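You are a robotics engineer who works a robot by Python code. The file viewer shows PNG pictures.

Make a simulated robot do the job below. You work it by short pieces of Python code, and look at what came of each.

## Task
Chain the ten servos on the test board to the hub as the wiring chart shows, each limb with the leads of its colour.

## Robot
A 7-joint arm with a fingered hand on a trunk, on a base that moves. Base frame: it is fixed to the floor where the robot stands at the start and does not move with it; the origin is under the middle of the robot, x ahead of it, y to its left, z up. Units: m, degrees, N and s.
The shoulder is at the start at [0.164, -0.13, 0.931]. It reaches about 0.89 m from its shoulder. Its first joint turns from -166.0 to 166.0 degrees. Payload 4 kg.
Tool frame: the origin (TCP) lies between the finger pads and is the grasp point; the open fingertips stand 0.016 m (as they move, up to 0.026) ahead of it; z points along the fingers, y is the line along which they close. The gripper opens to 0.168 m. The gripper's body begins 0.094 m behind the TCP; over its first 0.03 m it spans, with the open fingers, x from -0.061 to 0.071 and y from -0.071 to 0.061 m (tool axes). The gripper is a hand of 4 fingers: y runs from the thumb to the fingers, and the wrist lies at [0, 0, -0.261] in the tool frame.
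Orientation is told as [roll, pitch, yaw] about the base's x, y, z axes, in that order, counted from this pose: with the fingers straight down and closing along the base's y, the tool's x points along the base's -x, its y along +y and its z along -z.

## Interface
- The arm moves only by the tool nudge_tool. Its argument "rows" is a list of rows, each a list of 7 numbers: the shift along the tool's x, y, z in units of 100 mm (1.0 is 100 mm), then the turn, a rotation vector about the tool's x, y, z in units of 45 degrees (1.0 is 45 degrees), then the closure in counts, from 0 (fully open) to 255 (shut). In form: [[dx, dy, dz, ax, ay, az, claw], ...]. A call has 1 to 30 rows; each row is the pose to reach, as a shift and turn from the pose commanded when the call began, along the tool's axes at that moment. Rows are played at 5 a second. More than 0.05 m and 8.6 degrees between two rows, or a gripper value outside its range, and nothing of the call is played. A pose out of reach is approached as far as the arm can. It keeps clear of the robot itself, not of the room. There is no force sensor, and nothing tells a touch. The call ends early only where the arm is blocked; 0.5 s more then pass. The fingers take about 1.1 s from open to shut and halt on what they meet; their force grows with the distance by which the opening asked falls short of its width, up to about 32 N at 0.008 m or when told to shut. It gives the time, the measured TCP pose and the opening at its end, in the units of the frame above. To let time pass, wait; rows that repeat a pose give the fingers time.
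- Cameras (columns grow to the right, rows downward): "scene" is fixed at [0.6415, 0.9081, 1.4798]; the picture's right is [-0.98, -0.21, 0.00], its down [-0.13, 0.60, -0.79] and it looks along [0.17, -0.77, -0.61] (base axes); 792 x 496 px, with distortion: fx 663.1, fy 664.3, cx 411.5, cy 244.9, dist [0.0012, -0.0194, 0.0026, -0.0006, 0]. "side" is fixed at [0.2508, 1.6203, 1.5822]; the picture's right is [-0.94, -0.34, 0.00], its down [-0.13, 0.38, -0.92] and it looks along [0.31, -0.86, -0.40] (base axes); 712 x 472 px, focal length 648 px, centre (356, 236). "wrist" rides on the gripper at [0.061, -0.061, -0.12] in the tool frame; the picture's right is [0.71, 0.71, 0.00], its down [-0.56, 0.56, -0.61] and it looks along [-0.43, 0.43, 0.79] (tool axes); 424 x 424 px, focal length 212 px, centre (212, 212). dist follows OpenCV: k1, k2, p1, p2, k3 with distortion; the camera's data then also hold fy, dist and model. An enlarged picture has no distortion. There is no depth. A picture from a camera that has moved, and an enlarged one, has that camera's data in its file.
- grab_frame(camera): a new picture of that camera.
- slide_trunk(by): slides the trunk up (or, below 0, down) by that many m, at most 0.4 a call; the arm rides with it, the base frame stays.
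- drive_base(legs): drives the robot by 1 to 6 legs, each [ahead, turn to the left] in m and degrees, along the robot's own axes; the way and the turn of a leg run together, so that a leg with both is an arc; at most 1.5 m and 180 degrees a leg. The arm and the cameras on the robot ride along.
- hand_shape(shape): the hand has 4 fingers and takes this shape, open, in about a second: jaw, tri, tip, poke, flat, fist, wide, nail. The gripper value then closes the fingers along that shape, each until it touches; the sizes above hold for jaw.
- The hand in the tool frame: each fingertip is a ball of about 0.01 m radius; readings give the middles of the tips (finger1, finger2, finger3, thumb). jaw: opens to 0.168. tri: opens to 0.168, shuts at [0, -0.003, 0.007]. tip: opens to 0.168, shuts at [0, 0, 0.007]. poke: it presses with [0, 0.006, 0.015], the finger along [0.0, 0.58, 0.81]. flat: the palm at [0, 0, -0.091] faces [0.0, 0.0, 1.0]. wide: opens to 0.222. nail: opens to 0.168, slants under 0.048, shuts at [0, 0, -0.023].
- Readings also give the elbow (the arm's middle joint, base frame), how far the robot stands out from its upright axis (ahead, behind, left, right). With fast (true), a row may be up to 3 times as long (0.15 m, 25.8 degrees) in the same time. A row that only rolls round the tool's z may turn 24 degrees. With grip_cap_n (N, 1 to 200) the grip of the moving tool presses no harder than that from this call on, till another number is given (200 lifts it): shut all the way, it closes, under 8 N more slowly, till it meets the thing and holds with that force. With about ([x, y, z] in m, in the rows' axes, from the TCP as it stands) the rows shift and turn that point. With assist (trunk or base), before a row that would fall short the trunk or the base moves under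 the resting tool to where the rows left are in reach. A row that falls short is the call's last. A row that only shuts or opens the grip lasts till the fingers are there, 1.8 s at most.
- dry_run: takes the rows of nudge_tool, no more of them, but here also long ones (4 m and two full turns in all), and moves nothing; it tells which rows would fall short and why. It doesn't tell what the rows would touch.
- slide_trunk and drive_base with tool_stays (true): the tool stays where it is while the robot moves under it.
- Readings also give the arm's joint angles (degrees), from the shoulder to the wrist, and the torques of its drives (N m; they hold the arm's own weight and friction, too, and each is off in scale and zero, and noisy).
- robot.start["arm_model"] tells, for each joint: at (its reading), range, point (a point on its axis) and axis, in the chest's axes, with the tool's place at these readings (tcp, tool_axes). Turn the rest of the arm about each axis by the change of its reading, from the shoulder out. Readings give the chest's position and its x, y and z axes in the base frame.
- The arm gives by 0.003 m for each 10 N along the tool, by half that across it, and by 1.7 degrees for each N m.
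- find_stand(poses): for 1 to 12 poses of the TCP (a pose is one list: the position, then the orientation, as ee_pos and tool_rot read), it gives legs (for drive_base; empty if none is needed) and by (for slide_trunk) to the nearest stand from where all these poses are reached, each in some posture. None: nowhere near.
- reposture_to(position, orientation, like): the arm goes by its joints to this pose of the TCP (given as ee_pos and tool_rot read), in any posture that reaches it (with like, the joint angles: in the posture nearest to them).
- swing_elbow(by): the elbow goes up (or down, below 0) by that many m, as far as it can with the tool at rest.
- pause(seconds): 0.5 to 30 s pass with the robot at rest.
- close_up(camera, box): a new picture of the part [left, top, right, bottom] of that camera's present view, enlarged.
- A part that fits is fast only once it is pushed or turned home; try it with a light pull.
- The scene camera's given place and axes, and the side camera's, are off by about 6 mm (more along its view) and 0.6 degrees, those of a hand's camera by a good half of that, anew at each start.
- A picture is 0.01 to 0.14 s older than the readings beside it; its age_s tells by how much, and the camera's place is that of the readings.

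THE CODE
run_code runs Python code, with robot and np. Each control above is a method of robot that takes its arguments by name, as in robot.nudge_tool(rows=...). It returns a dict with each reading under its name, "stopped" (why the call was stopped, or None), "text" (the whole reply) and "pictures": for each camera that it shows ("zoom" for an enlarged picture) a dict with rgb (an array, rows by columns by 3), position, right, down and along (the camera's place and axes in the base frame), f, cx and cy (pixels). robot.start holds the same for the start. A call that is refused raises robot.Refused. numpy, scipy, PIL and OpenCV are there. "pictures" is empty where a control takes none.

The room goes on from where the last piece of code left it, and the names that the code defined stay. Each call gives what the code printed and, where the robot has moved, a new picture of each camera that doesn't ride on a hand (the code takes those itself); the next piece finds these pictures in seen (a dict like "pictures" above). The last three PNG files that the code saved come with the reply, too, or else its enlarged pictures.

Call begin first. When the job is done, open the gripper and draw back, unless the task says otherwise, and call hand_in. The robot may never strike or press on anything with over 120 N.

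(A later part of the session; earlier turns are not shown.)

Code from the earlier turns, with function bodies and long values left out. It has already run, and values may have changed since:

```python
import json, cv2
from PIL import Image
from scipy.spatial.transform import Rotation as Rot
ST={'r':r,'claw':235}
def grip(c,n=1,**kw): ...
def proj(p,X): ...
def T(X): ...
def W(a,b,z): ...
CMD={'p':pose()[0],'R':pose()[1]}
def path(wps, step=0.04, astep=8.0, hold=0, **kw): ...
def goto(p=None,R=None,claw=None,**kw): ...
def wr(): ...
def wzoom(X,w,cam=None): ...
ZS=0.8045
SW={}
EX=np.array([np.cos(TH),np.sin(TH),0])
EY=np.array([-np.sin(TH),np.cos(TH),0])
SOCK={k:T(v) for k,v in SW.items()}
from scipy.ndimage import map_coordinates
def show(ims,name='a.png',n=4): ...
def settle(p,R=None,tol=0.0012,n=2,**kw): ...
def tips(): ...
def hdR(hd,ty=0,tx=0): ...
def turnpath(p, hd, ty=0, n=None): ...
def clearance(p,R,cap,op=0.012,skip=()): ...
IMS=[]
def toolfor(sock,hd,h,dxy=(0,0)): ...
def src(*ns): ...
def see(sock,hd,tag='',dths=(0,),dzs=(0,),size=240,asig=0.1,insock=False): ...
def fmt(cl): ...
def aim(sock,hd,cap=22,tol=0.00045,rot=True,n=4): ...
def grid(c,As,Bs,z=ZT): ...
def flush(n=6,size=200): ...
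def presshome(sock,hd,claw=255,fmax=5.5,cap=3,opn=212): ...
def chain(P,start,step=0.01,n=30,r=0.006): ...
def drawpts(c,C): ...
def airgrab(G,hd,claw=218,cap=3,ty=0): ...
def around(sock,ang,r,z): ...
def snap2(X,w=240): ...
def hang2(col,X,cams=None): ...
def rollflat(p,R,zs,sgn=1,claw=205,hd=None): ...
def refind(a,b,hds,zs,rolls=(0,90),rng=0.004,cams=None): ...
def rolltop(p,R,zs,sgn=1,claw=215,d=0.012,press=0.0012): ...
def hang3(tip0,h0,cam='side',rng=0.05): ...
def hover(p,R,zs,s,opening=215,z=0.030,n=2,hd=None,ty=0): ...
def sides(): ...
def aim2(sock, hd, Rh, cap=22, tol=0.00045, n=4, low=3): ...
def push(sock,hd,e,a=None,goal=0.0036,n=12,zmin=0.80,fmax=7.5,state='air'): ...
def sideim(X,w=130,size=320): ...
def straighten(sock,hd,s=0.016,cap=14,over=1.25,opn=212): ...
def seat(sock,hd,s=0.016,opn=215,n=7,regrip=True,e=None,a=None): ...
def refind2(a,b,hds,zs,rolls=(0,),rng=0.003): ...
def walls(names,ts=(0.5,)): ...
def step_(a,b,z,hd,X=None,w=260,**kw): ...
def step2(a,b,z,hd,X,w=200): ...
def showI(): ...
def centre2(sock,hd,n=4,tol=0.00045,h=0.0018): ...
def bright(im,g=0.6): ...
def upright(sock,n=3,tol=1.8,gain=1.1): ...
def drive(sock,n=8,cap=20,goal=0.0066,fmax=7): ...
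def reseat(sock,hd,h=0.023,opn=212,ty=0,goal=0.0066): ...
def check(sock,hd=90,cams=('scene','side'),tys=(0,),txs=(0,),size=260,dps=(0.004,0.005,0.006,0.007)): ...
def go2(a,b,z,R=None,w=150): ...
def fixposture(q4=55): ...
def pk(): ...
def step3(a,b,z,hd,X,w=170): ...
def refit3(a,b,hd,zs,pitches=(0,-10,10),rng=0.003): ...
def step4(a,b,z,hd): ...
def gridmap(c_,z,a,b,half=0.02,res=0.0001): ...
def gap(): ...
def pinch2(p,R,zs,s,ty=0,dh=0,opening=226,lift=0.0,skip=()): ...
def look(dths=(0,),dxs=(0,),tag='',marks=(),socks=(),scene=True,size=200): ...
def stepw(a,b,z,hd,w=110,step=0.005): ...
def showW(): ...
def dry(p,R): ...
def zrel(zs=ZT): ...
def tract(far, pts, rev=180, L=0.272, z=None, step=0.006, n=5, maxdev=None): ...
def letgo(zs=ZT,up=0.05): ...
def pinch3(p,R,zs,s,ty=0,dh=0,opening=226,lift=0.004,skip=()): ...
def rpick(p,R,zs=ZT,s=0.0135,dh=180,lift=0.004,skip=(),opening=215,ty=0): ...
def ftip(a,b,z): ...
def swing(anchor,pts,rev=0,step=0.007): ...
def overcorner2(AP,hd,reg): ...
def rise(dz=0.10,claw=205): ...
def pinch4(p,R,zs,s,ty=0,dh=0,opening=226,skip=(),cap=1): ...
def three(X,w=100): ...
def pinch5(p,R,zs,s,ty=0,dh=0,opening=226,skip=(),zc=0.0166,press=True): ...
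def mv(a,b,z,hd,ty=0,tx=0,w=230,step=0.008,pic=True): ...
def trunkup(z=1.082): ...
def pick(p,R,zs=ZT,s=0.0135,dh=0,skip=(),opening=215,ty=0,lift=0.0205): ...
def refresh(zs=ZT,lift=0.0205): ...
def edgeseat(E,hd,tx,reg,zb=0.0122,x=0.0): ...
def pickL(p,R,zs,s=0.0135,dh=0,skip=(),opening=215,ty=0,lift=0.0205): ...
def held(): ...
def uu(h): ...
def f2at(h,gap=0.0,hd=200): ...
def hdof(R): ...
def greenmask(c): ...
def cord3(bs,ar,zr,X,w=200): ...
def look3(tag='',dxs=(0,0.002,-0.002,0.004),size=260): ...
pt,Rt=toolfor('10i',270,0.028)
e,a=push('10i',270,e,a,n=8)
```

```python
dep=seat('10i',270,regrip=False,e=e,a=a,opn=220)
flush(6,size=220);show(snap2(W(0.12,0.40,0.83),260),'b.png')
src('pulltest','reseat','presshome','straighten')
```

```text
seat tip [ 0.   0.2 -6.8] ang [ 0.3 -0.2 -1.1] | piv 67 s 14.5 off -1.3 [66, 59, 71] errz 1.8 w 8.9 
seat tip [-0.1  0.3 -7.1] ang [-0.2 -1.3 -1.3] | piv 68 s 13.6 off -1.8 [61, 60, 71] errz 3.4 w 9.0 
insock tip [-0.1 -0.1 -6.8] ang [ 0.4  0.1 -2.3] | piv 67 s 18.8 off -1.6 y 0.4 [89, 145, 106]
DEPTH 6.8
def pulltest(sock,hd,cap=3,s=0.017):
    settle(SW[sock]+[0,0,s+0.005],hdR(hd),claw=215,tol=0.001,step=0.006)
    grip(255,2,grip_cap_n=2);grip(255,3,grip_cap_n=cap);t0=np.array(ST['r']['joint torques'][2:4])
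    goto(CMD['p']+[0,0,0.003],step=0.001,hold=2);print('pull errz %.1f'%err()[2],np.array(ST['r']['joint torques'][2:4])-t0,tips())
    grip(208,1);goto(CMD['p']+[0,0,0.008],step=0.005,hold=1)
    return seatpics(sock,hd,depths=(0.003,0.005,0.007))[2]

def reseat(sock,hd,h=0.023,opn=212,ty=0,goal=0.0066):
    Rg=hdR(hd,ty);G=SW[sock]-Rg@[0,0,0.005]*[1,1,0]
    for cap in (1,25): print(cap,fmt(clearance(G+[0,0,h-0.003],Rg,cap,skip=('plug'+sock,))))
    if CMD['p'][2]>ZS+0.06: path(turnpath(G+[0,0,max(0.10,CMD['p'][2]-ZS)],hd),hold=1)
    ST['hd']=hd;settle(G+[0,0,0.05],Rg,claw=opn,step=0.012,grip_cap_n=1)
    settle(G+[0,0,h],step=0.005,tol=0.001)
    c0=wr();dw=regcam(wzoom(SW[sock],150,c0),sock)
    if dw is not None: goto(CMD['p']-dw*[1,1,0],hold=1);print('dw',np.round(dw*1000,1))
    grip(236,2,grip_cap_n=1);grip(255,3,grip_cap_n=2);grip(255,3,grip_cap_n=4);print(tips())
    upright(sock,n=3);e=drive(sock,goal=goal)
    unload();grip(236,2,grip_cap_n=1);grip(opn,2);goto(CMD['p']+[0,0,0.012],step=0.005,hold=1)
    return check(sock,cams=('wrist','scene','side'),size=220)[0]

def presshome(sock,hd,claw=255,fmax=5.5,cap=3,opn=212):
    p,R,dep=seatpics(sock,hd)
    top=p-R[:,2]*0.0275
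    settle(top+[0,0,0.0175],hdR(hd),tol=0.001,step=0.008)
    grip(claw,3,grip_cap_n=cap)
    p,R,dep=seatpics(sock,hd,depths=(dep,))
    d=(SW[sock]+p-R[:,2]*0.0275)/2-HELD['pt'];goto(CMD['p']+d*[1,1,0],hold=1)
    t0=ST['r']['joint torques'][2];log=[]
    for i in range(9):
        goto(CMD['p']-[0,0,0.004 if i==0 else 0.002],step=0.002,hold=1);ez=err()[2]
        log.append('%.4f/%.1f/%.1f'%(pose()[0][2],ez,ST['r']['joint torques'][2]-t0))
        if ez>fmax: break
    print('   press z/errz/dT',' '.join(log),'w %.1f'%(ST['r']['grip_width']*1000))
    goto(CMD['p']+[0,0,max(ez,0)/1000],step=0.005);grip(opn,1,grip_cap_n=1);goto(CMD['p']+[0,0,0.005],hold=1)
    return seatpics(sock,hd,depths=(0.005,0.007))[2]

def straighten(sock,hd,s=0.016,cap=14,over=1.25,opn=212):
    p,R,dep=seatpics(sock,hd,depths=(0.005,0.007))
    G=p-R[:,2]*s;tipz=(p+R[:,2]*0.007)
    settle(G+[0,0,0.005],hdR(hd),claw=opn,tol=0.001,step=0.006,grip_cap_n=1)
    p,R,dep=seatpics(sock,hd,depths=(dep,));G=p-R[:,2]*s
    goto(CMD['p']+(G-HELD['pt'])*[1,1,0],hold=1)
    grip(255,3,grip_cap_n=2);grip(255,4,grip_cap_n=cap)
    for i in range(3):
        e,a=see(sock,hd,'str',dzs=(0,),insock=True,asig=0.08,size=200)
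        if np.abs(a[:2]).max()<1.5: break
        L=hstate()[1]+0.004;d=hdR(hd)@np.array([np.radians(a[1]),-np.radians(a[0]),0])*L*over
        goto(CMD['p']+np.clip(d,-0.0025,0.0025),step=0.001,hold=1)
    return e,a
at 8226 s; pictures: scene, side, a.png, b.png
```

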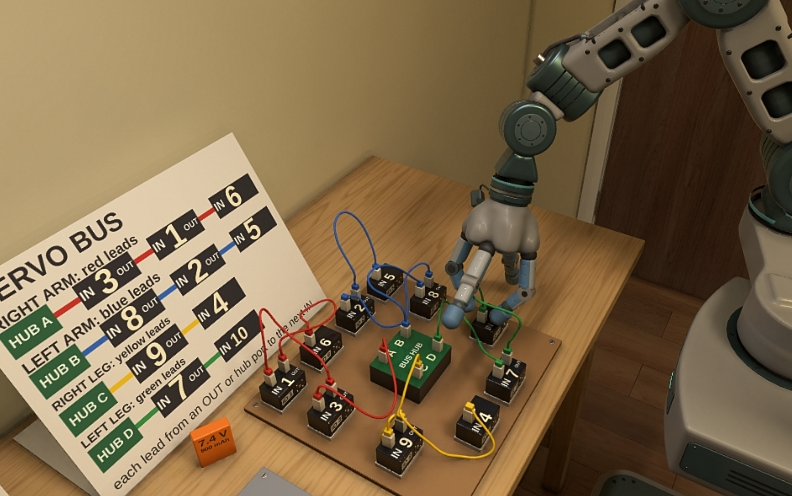

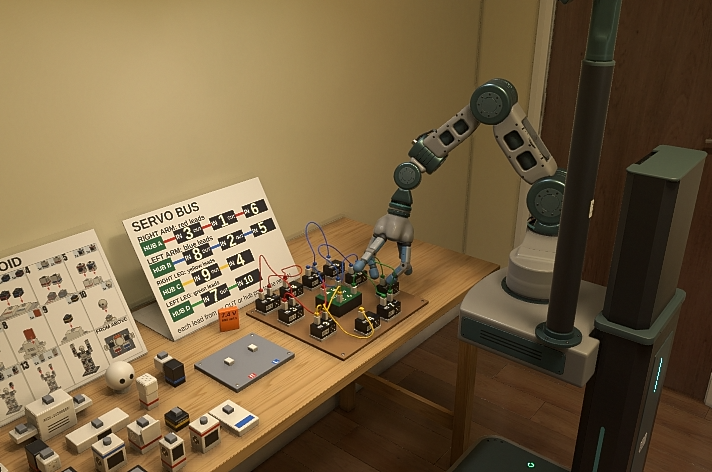

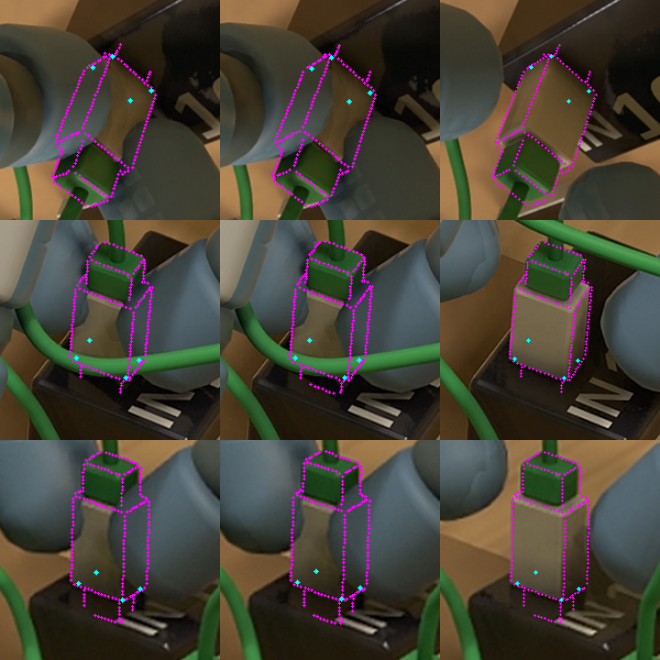

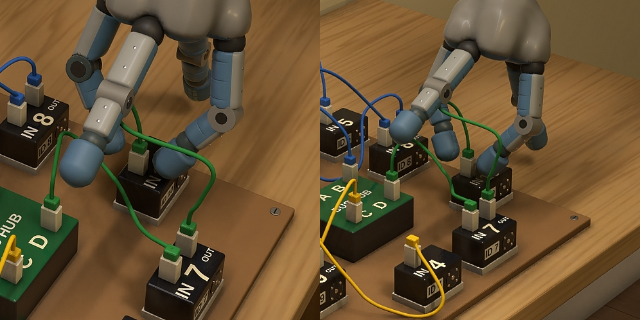

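```python
I=[];X=W(0.125,0.39,0.85)
goto(CMD['p']+[0,0,0.012],claw=200,step=0.004,hold=1);I.append(snap2(X,280))
goto(CMD['p']-0.012*EY+[0,0,0.025],step=0.005,hold=1);I.append(snap2(X,280))
goto(CMD['p']-0.012*EY+[0,0,0.03],step=0.006,hold=1);I.append(snap2(X,280))
showI();Image.fromarray(wr()['rgb']).resize((640,640)).save('b.png')
```

```text
at 8230 s; pictures: scene, side, a.png, b.png
```

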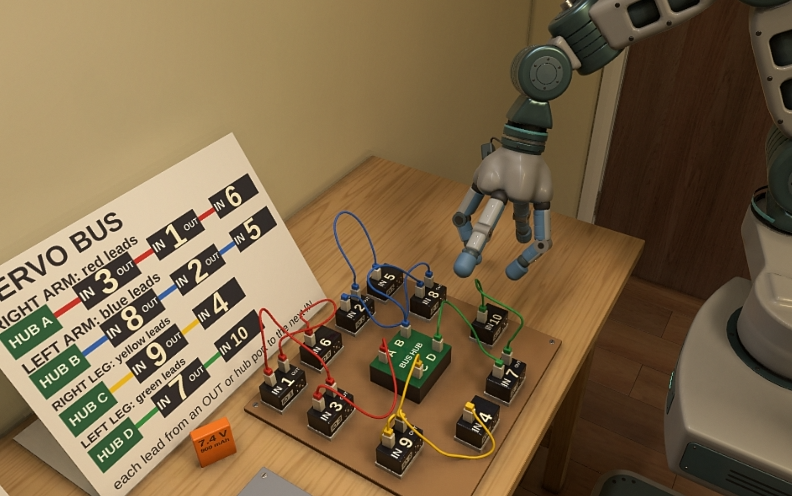

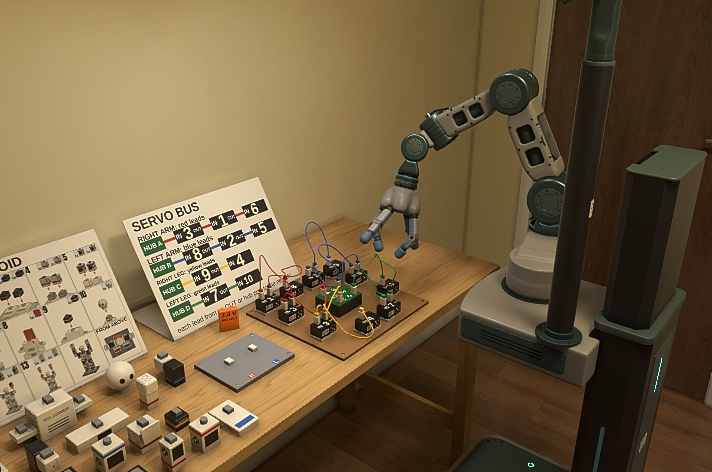

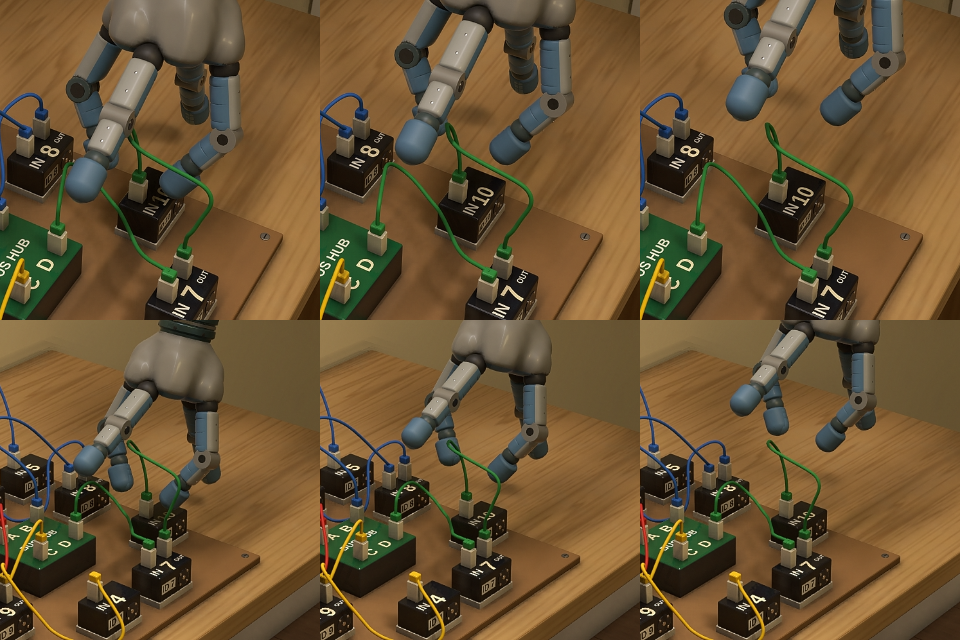

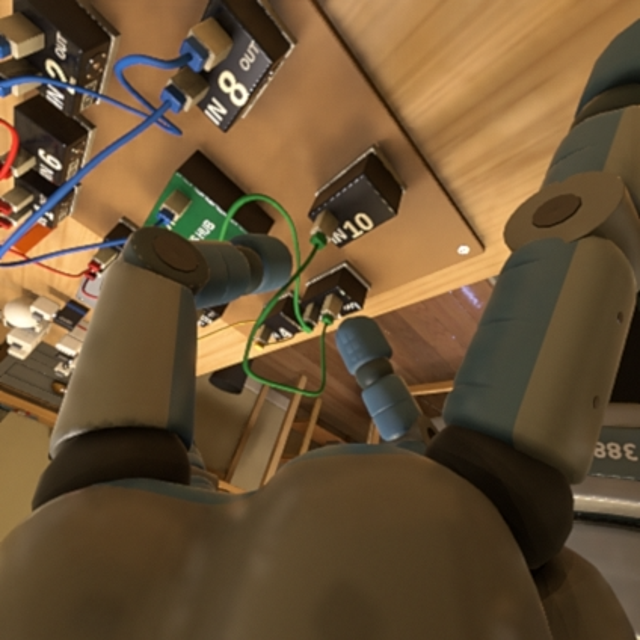

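```python
goto(CMD['p']+[0,0,0.06],hdR(270),step=0.012,astep=4,hold=1);ST['hd']=270
path(turnpath(W(0.05,0.12,1.0),150),hold=1)
order=['A','3i','3o','1i','1o','6i','B','8i','8o','2i','2o','5i','C','9i','9o','4i','D','7i','7o','10i']
IMS.clear();DEP={}
for s in order:
    e,p,R=check(s,size=200);DEP[s]=-e[2]*1000
ALL=list(IMS);IMS.clear()
def lab(im,t):
    im=im.copy();cv2.putText(im,t,(4,18),cv2.FONT_HERSHEY_SIMPLEX,0.6,(255,255,255),2);return im
for nm,rg in (('a.png',range(0,7)),('b.png',range(7,14)),('c.png',range(14,20))):
    show([lab(ALL[i][0],order[i]) for i in rg]+[ALL[i][1] for i in rg],nm,n=len(rg))
```

```text
A tip [ 0.2  0.3 -6.5] top leans a -0.7 b 0.9 deg [117, 101] alt [(6.5, 218), (6.6, 213), (6.6, 189), (6.5, 189)]
3i tip [ 0.   0.5 -6.7] top leans a 0.7 b -1.3 deg [110, 116] alt [(6.7, 226), (6.6, 224), (6.8, 220), (6.9, 220)]
3o tip [-0.3  0.1 -6.5] top leans a 3.0 b -0.5 deg [105, 111] alt [(6.5, 216), (6.6, 214), (6.4, 214), (6.5, 213)]
1i tip [-0.   0.1 -6.9] top leans a 1.0 b 2.0 deg [110, 110] alt [(6.9, 220), (6.8, 219), (6.8, 215)]
1o tip [ 0.1  0.1 -7. ] top leans a 1.1 b -1.1 deg [115, 127] alt [(7.0, 242), (6.9, 237), (7.0, 227), (6.9, 223)]
6i tip [-0.2  0.2 -7. ] top leans a 1.5 b -1.0 deg [122, 113] alt [(7.0, 235), (7.0, 232), (6.8, 227), (6.9, 226)]
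B tip [ 0.3  0.3 -6. ] top leans a -0.7 b 0.8 deg [109, 104] alt [(6.0, 213), (6.1, 210), (6.2, 209), (6.2, 207)]
8i tip [ 0.2  0.3 -6.7] top leans a -0.2 b -0.2 deg [114, 91] alt [(6.7, 205), (6.6, 204), (6.8, 204)]
8o tip [ 0.3 -0.1 -6.5] top leans a -0.5 b 1.0 deg [103, 93] alt [(6.5, 196), (6.3, 190), (6.5, 187), (6.4, 186)]
2i tip [-0.   0.2 -6.9] top leans a -0.1 b -0.2 deg [112, 119] alt [(6.9, 231), (6.8, 229), (6.7, 226)]
2o tip [-0.2  0.1 -6.6] top leans a 0.1 b -0.1 deg [108, 112] alt [(6.6, 220), (6.7, 220), (6.8, 218), (6.7, 218)]
5i tip [ 0.2  0.1 -6.7] top leans a -0.3 b 0.4 deg [104, 90] alt [(6.7, 194), (6.6, 191), (6.6, 189), (6.8, 188)]
C tip [-0.2  0.4 -6.3] top leans a -2.1 b -1.6 deg [99, 131] alt [(6.3, 230), (6.4, 227), (6.3, 226), (6.5, 222)]
9i tip [ 0.2  0.3 -6.7] top leans a -0.2 b -0.6 deg [111, 105] alt [(6.7, 216), (6.6, 215), (6.5, 212), (6.8, 211)]
9o tip [-0.2  0.1 -7.1] top leans a 1.2 b -1.7 deg [119, 122] alt [(7.1, 241), (7.0, 236), (6.8, 234), (6.9, 232)]
4i tip [-0.2  0.3 -6.7] top leans a -0.0 b -0.6 deg [136, 110] alt [(6.7, 246), (6.8, 244), (6.9, 244), (6.6, 244)]
D tip [-0.1 -0.1 -6.5] top leans a -0.5 b -0.0 deg [117, 104] alt [(6.5, 221), (6.2, 217), (6.3, 217), (6.4, 213)]
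7i tip [-0.3  0.4 -6.6] top leans a 0.1 b -0.5 deg [135, 109] alt [(6.6, 244), (6.6, 242), (6.8, 241), (6.7, 239)]
7o tip [ 0.4 -0.  -6.6] top leans a -0.5 b 0.5 deg [122, 103] alt [(6.6, 225), (6.4, 223), (6.5, 221), (6.4, 216)]
10i tip [ 0.2  0.2 -6.5] top leans a -0.7 b 0.7 deg [130, 121] alt [(6.5, 251), (6.6, 245), (6.7, 244), (6.4, 242)]
at 8236 s; pictures: scene, side, a.png, b.png, c.png
```

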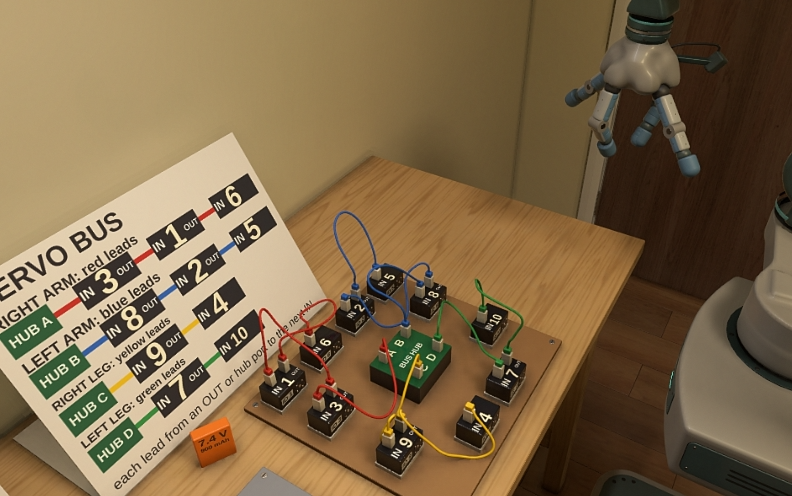

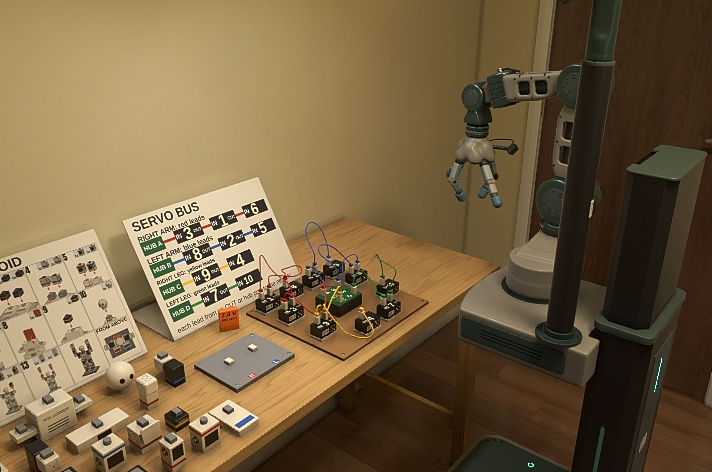

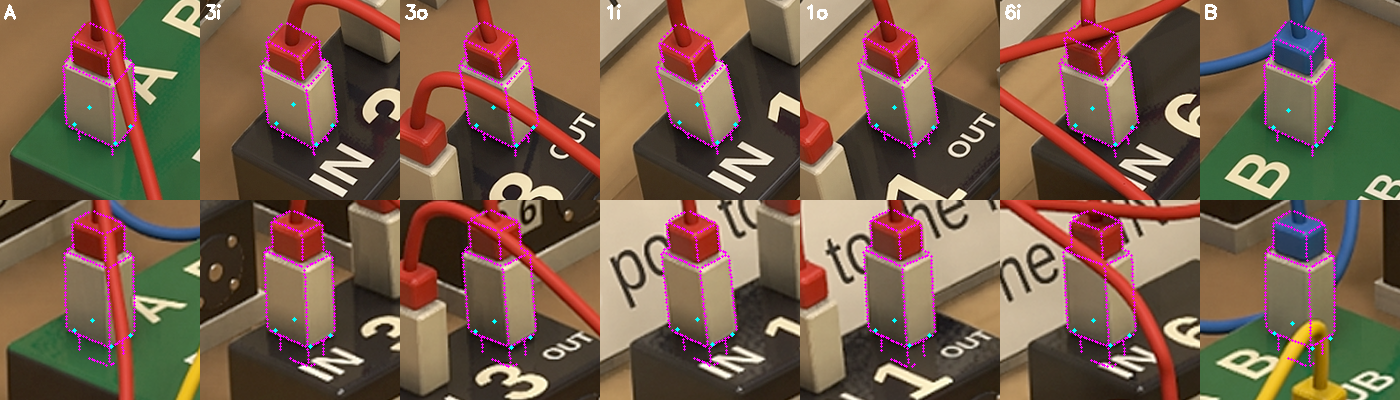

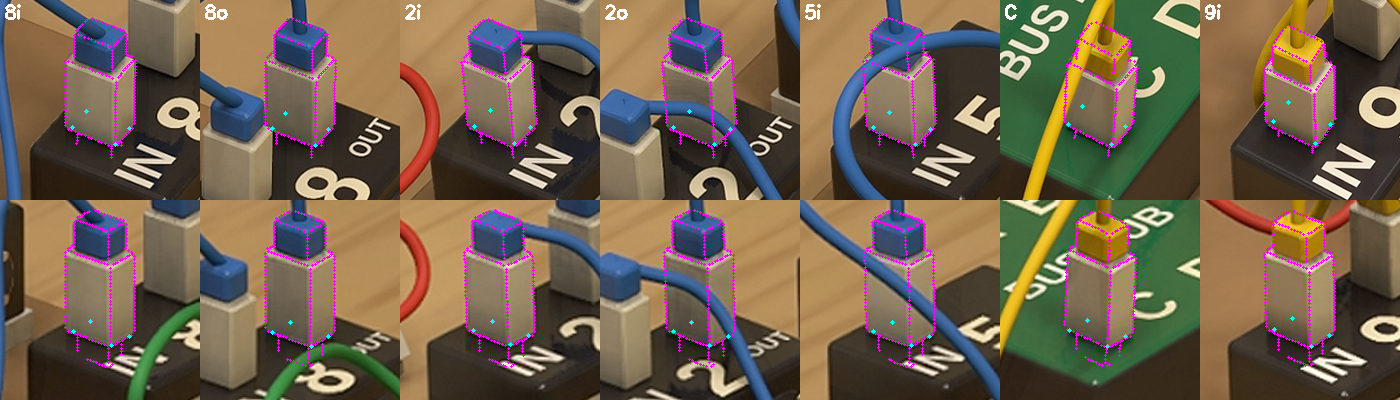

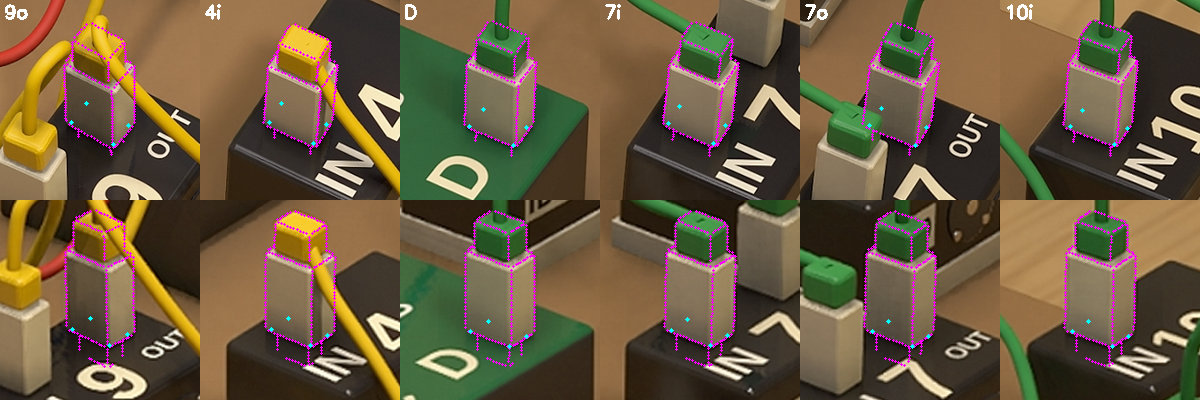

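```python
def viewR(vh,tilt):
    d=np.cos(np.radians(vh))*EX+np.sin(np.radians(vh))*EY;ax=np.cross([0,0,-1],d)
    return Rot.from_rotvec(ax*np.radians(tilt)).as_matrix()@hdR(vh-225+360)
Rv=viewR(88,27);pv=W(0.185,0.235,0.835)
print(fmt(clearance(pv,Rv,0,0.10)),T(pv+Rv@[0.061,-0.061,-0.12]),[np.round(T(pv+Rv@v),3) for v in ([0.13,0,-0.01],[-0.13,0,-0.01],[0,0.07,0.007],[0,-0.07,0.007])])
path(turnpath(W(0.17,0.18,0.95),223),hold=1)
goto(W(0.185,0.21,0.90),Rv,claw=130,step=0.012,astep=4,hold=1)
settle(pv,Rv,step=0.008)
c0=wr();Image.fromarray(c0['rgb']).resize((640,640)).save('a.png')
z1=wzoom((SW['B']+SW['D'])/2+[0,0,0.012],70,c0);Image.fromarray(z1['rgb']).resize((1000,1000),Image.LANCZOS).save('b.png');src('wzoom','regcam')
```

```text
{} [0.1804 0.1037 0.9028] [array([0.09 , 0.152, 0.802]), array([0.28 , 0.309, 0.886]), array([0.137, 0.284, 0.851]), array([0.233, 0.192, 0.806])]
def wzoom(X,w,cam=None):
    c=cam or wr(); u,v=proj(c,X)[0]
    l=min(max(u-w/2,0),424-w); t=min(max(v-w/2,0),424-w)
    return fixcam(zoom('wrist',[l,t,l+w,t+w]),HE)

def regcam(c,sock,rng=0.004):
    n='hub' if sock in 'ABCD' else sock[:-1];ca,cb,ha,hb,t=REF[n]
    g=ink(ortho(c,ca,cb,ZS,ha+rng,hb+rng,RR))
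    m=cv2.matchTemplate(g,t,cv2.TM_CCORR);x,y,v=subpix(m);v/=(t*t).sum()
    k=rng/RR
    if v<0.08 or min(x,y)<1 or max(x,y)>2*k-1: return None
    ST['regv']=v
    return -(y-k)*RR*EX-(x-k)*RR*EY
at 8244 s; pictures: scene, side, a.png, b.png
```

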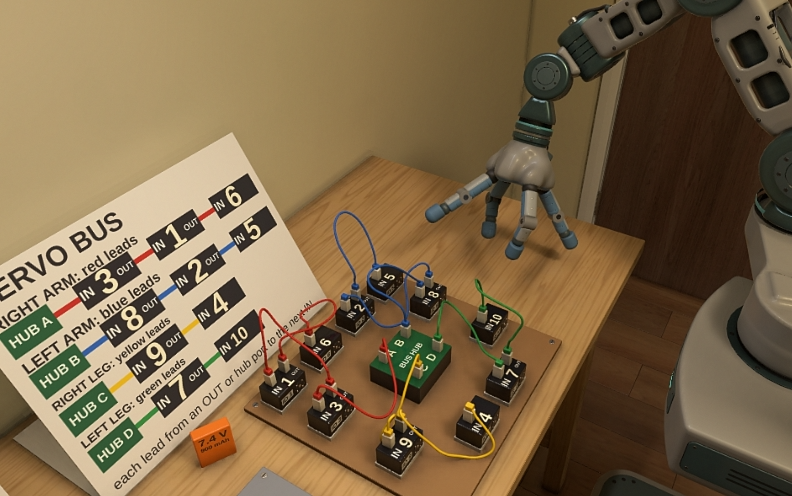

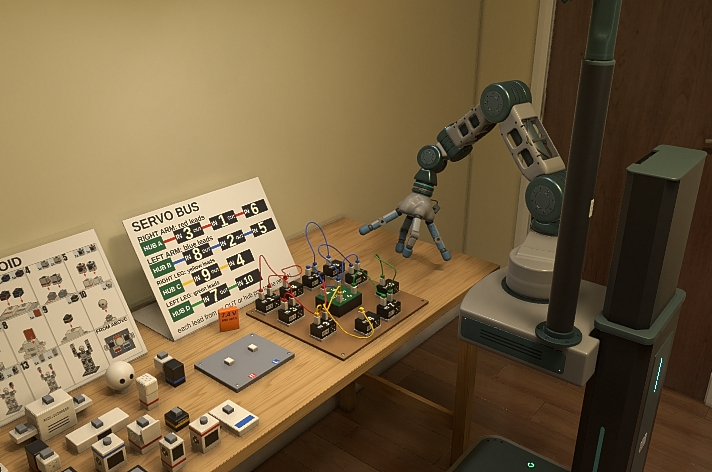

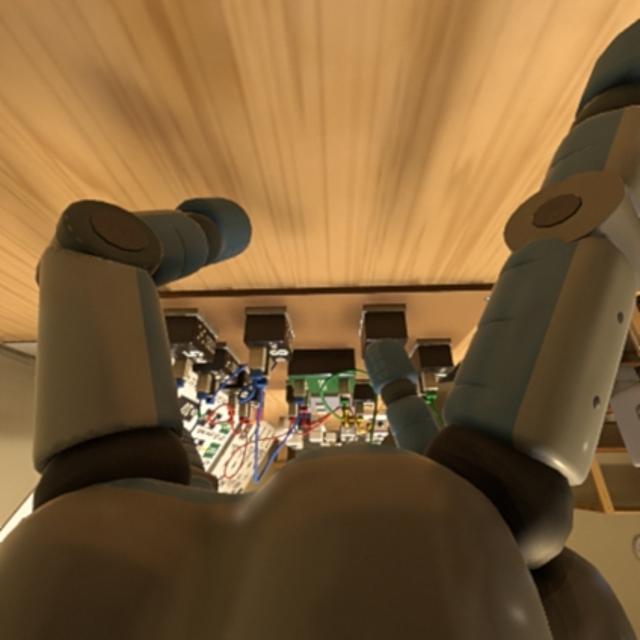

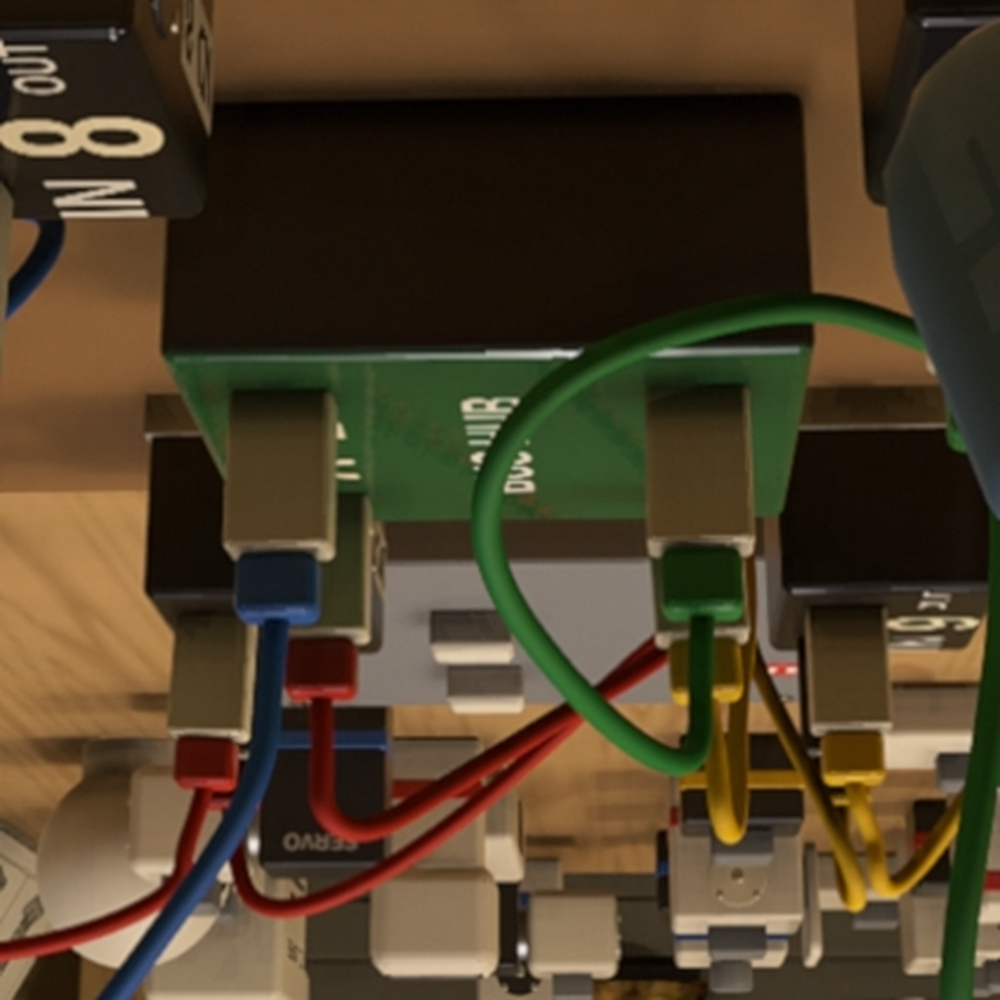

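```python
z1=wzoom((SW['B']+SW['D'])/2+[0,0,0.012],70,c0);F=z1['rgb'].astype(float)
def prof(a,b,zs_,da=0.003):
    out=0
    for d in np.linspace(-da,da,9):
        uv=proj(z1,np.array([W(a+d,b,z) for z in zs_]));out=out+np.stack([map_coordinates(F[...,k],[uv[:,1]-.5,uv[:,0]-.5],order=1) for k in range(3)],-1)/9
    return out
zs_=np.arange(ZS-0.012,ZS+0.034,0.00005)
for s in 'BD':
    P=prof(SOCK[s][0],SOCK[s][1]-0.0043,zs_);g=np.linalg.norm(np.gradient(cv2.GaussianBlur(P,(1,0),sigmaX=0.1,sigmaY=3),axis=0),axis=1)
    pk=[i for i in range(5,len(g)-5) if g[i]==g[i-5:i+6].max() and g[i]>0.8]
    print(s,[(round((zs_[i]-ZS)*1000,2),round(g[i],1)) for i in pk])
ims=[]
for s in ('B','D','8o','10i'):
    ims.append(cv2.resize(wzoom(SW[s]+[0,0,0.012],36,c0)['rgb'][::-1,::-1],(320,320),interpolation=cv2.INTER_CUBIC))
show(ims,'a.png')
```

```text
B [(np.float64(-6.5), np.float64(1.9)), (np.float64(-5.55), np.float64(7.9)), (np.float64(-4.8), np.float64(5.8)), (np.float64(-2.45), np.float64(0.9)), (np.float64(-1.35), np.float64(2.5)), (np.float64(2.5), np.float64(1.2)), (np.float64(17.5), np.float64(6.9)), (np.float64(18.6), np.float64(10.0)), (np.float64(19.6), np.float64(1.3)), (np.float64(25.65), np.float64(5.4)), (np.float64(26.85), np.float64(4.7)), (np.float64(29.1), np.float64(3.0))]
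D [(np.float64(-8.45), np.float64(2.6)), (np.float64(-7.15), np.float64(2.5)), (np.float64(-5.85), np.float64(13.6)), (np.float64(-4.9), np.float64(11.8)), (np.float64(-1.35), np.float64(2.2)), (np.float64(2.65), np.float64(1.2)), (np.float64(17.35), np.float64(5.5)), (np.float64(18.35), np.float64(7.8)), (np.float64(19.6), np.float64(0.9)), (np.float64(25.85), np.float64(4.8)), (np.float64(26.7), np.float64(3.2)), (np.float64(27.5), np.float64(2.8)), (np.float64(28.5), np.float64(5.1)), (np.float64(29.5), np.float64(4.9))]
at 8244 s; pictures: a.png
```

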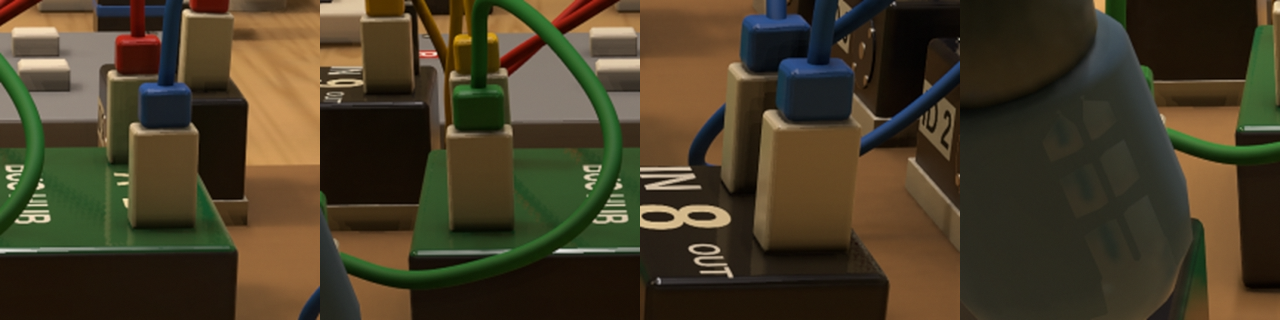

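```python
goto(W(0.16,0.17,0.93),Rv,step=0.012)
goto(W(0.12,0.14,0.99),hdR(223),step=0.012,astep=5);ST['hd']=223
path(turnpath(W(0.03,0.10,1.03),135),hold=1)
grip(0,4,grip_cap_n=200);print(tips())
r=robot.pause(seconds=5)
now={k:robot.grab_frame(camera=k)['pictures'][k]['rgb'] for k in('scene','side')}
st={k:robot.start['pictures'][k]['rgb'] for k in('scene','side')}
def dif(k):
    a,b=[cv2.GaussianBlur(x.astype(np.float32),(0,0),1.0) for x in(st[k],now[k])];b*=np.median(a)/np.median(b)
    return np.clip(np.abs(a-b).max(2)*4,0,255).astype(np.uint8)
Image.fromarray(np.vstack([np.hstack([st['side'],now['side']]),np.hstack([np.repeat(dif('side')[...,None],3,2),np.repeat(cv2.resize(dif('scene'),(712,472))[...,None],3,2)])])).save('a.png')
z=robot.close_up(camera='scene',box=[0,130,600,496])['pictures']['zoom']['rgb'];Image.fromarray(z).resize((1300,int(1300*z.shape[0]/z.shape[1])),Image.LANCZOS).save('b.png')
z=robot.close_up(camera='scene',box=[235,200,575,496])['pictures']['zoom']['rgb'];Image.fromarray(z).resize((1100,int(1100*z.shape[0]/z.shape[1])),Image.LANCZOS).save('c.png')
```

```text
w 167.2 side x 125 z -11.8 | f2 [-0.1 93.7  6.8] th [  0.  -92.9   7. ]
at 8258 s; pictures: scene, side, a.png, b.png, c.png
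```

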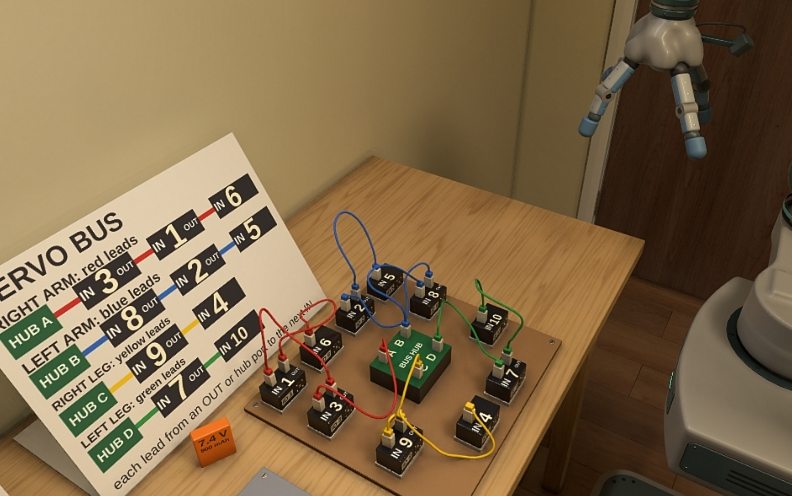

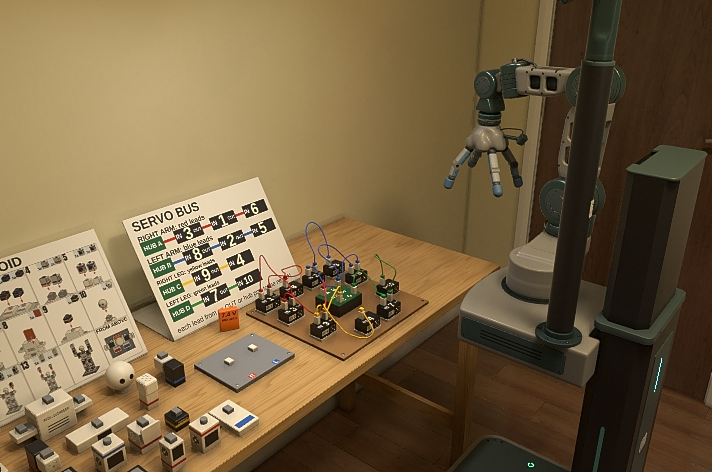

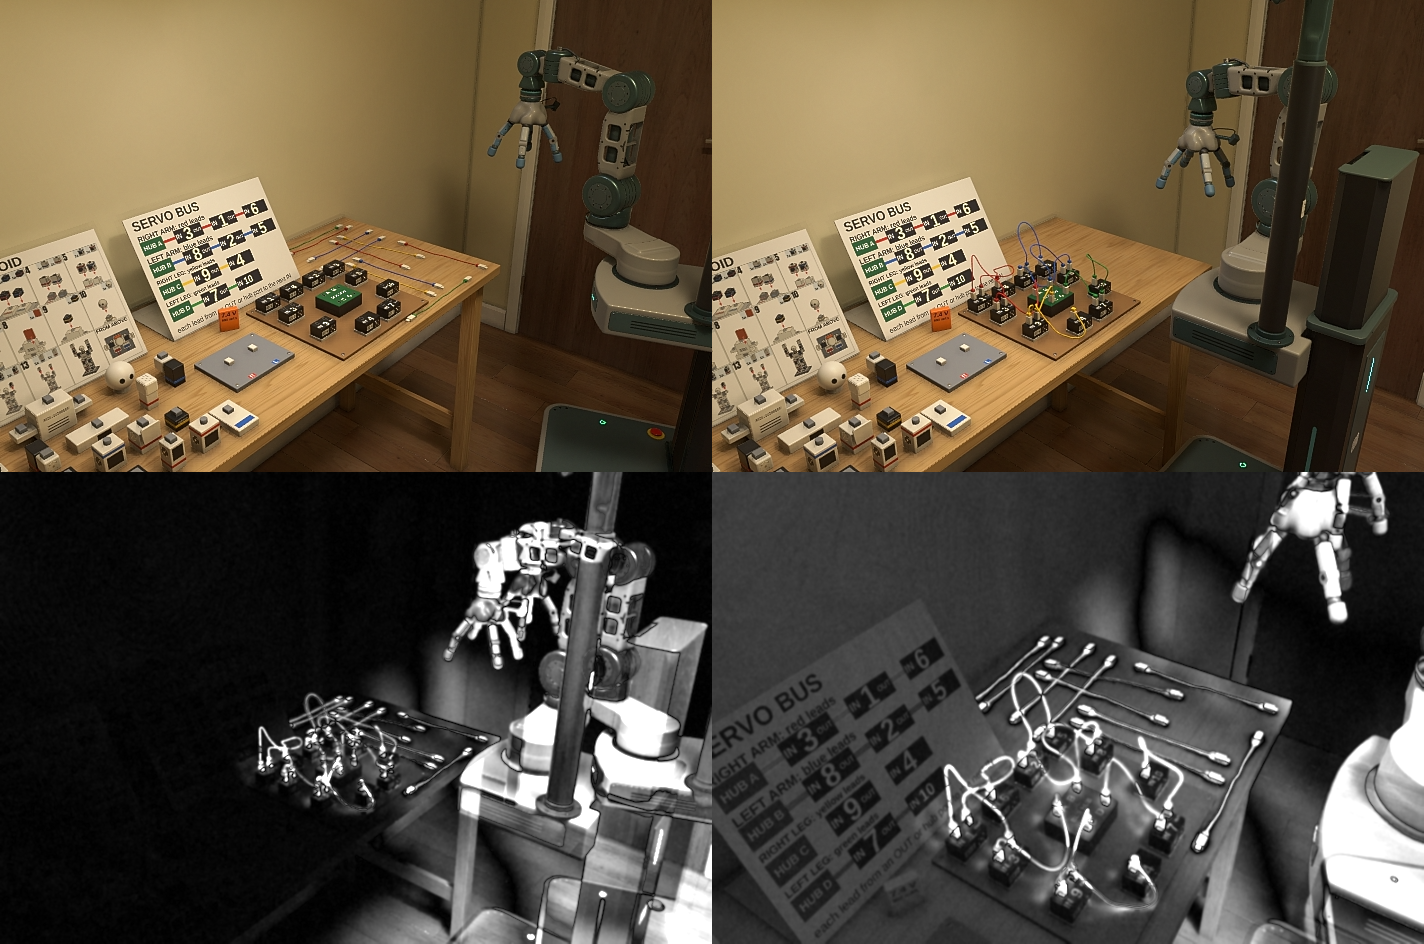

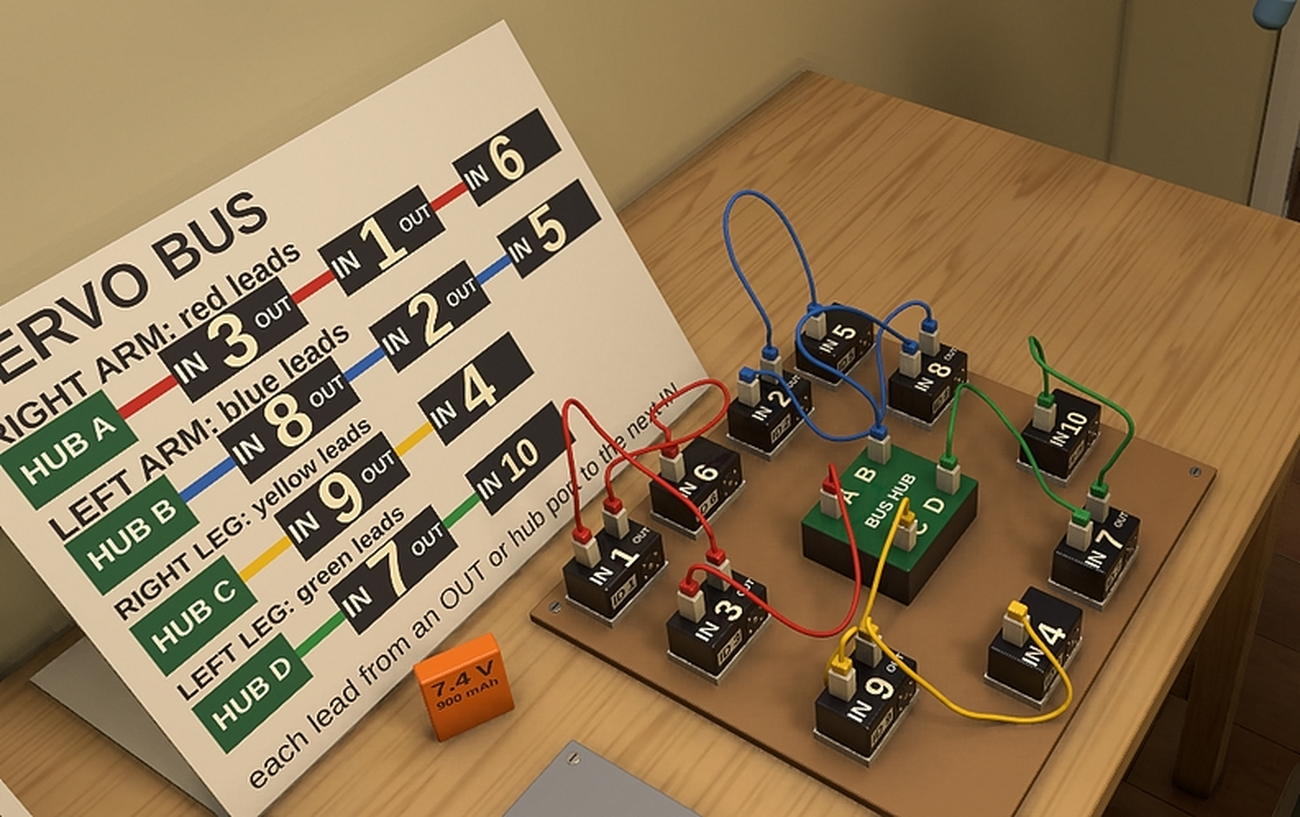

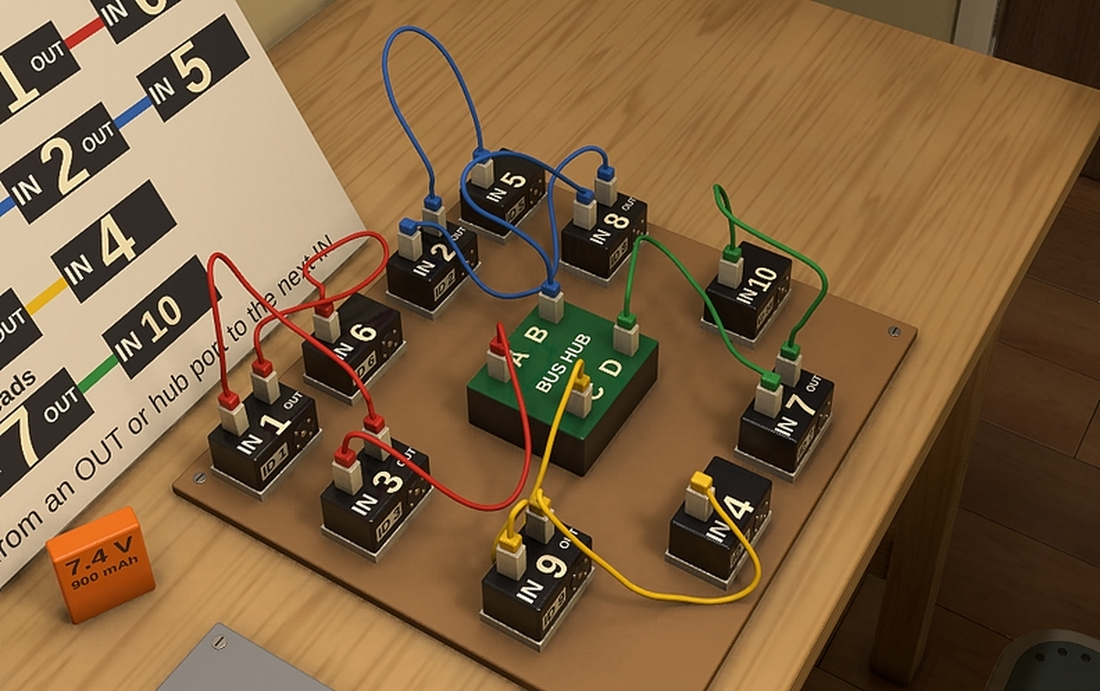

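```python
shape_=ST['r']['shape']
Rv=viewR(98,27);pv=W(0.255,0.215,0.84)
print(fmt(clearance(pv,Rv,0,0.10)),T(pv+Rv@[0.061,-0.061,-0.12]),[np.round(T(pv+Rv@v),3) for v in ([0.13,0,-0.01],[-0.13,0,-0.01])])
grip(130,3)
path(turnpath(W(0.20,0.15,0.97),233),hold=1)
goto(W(0.25,0.19,0.91),Rv,step=0.012,astep=4,hold=1);settle(pv,Rv,step=0.008)
c0=wr();ims=[]
for s in ('A','B','C','D','3o','9o','8o','2o'):
    ims.append(lab(cv2.resize(wzoom(SW[s]+[0,0,0.012],32,c0)['rgb'][::-1,::-1],(320,320),interpolation=cv2.INTER_CUBIC),s))
show(ims,'a.png',n=4);Image.fromarray(wzoom(SW['B']+[0,0,0.02],130,c0)['rgb'][::-1,::-1]).resize((900,900),Image.LANCZOS).save('b.png')
```

```text
{} [0.2733 0.0849 0.9078] [array([0.176, 0.117, 0.807]), array([0.335, 0.304, 0.891])]
at 8269 s; pictures: scene, side, a.png, b.png
```

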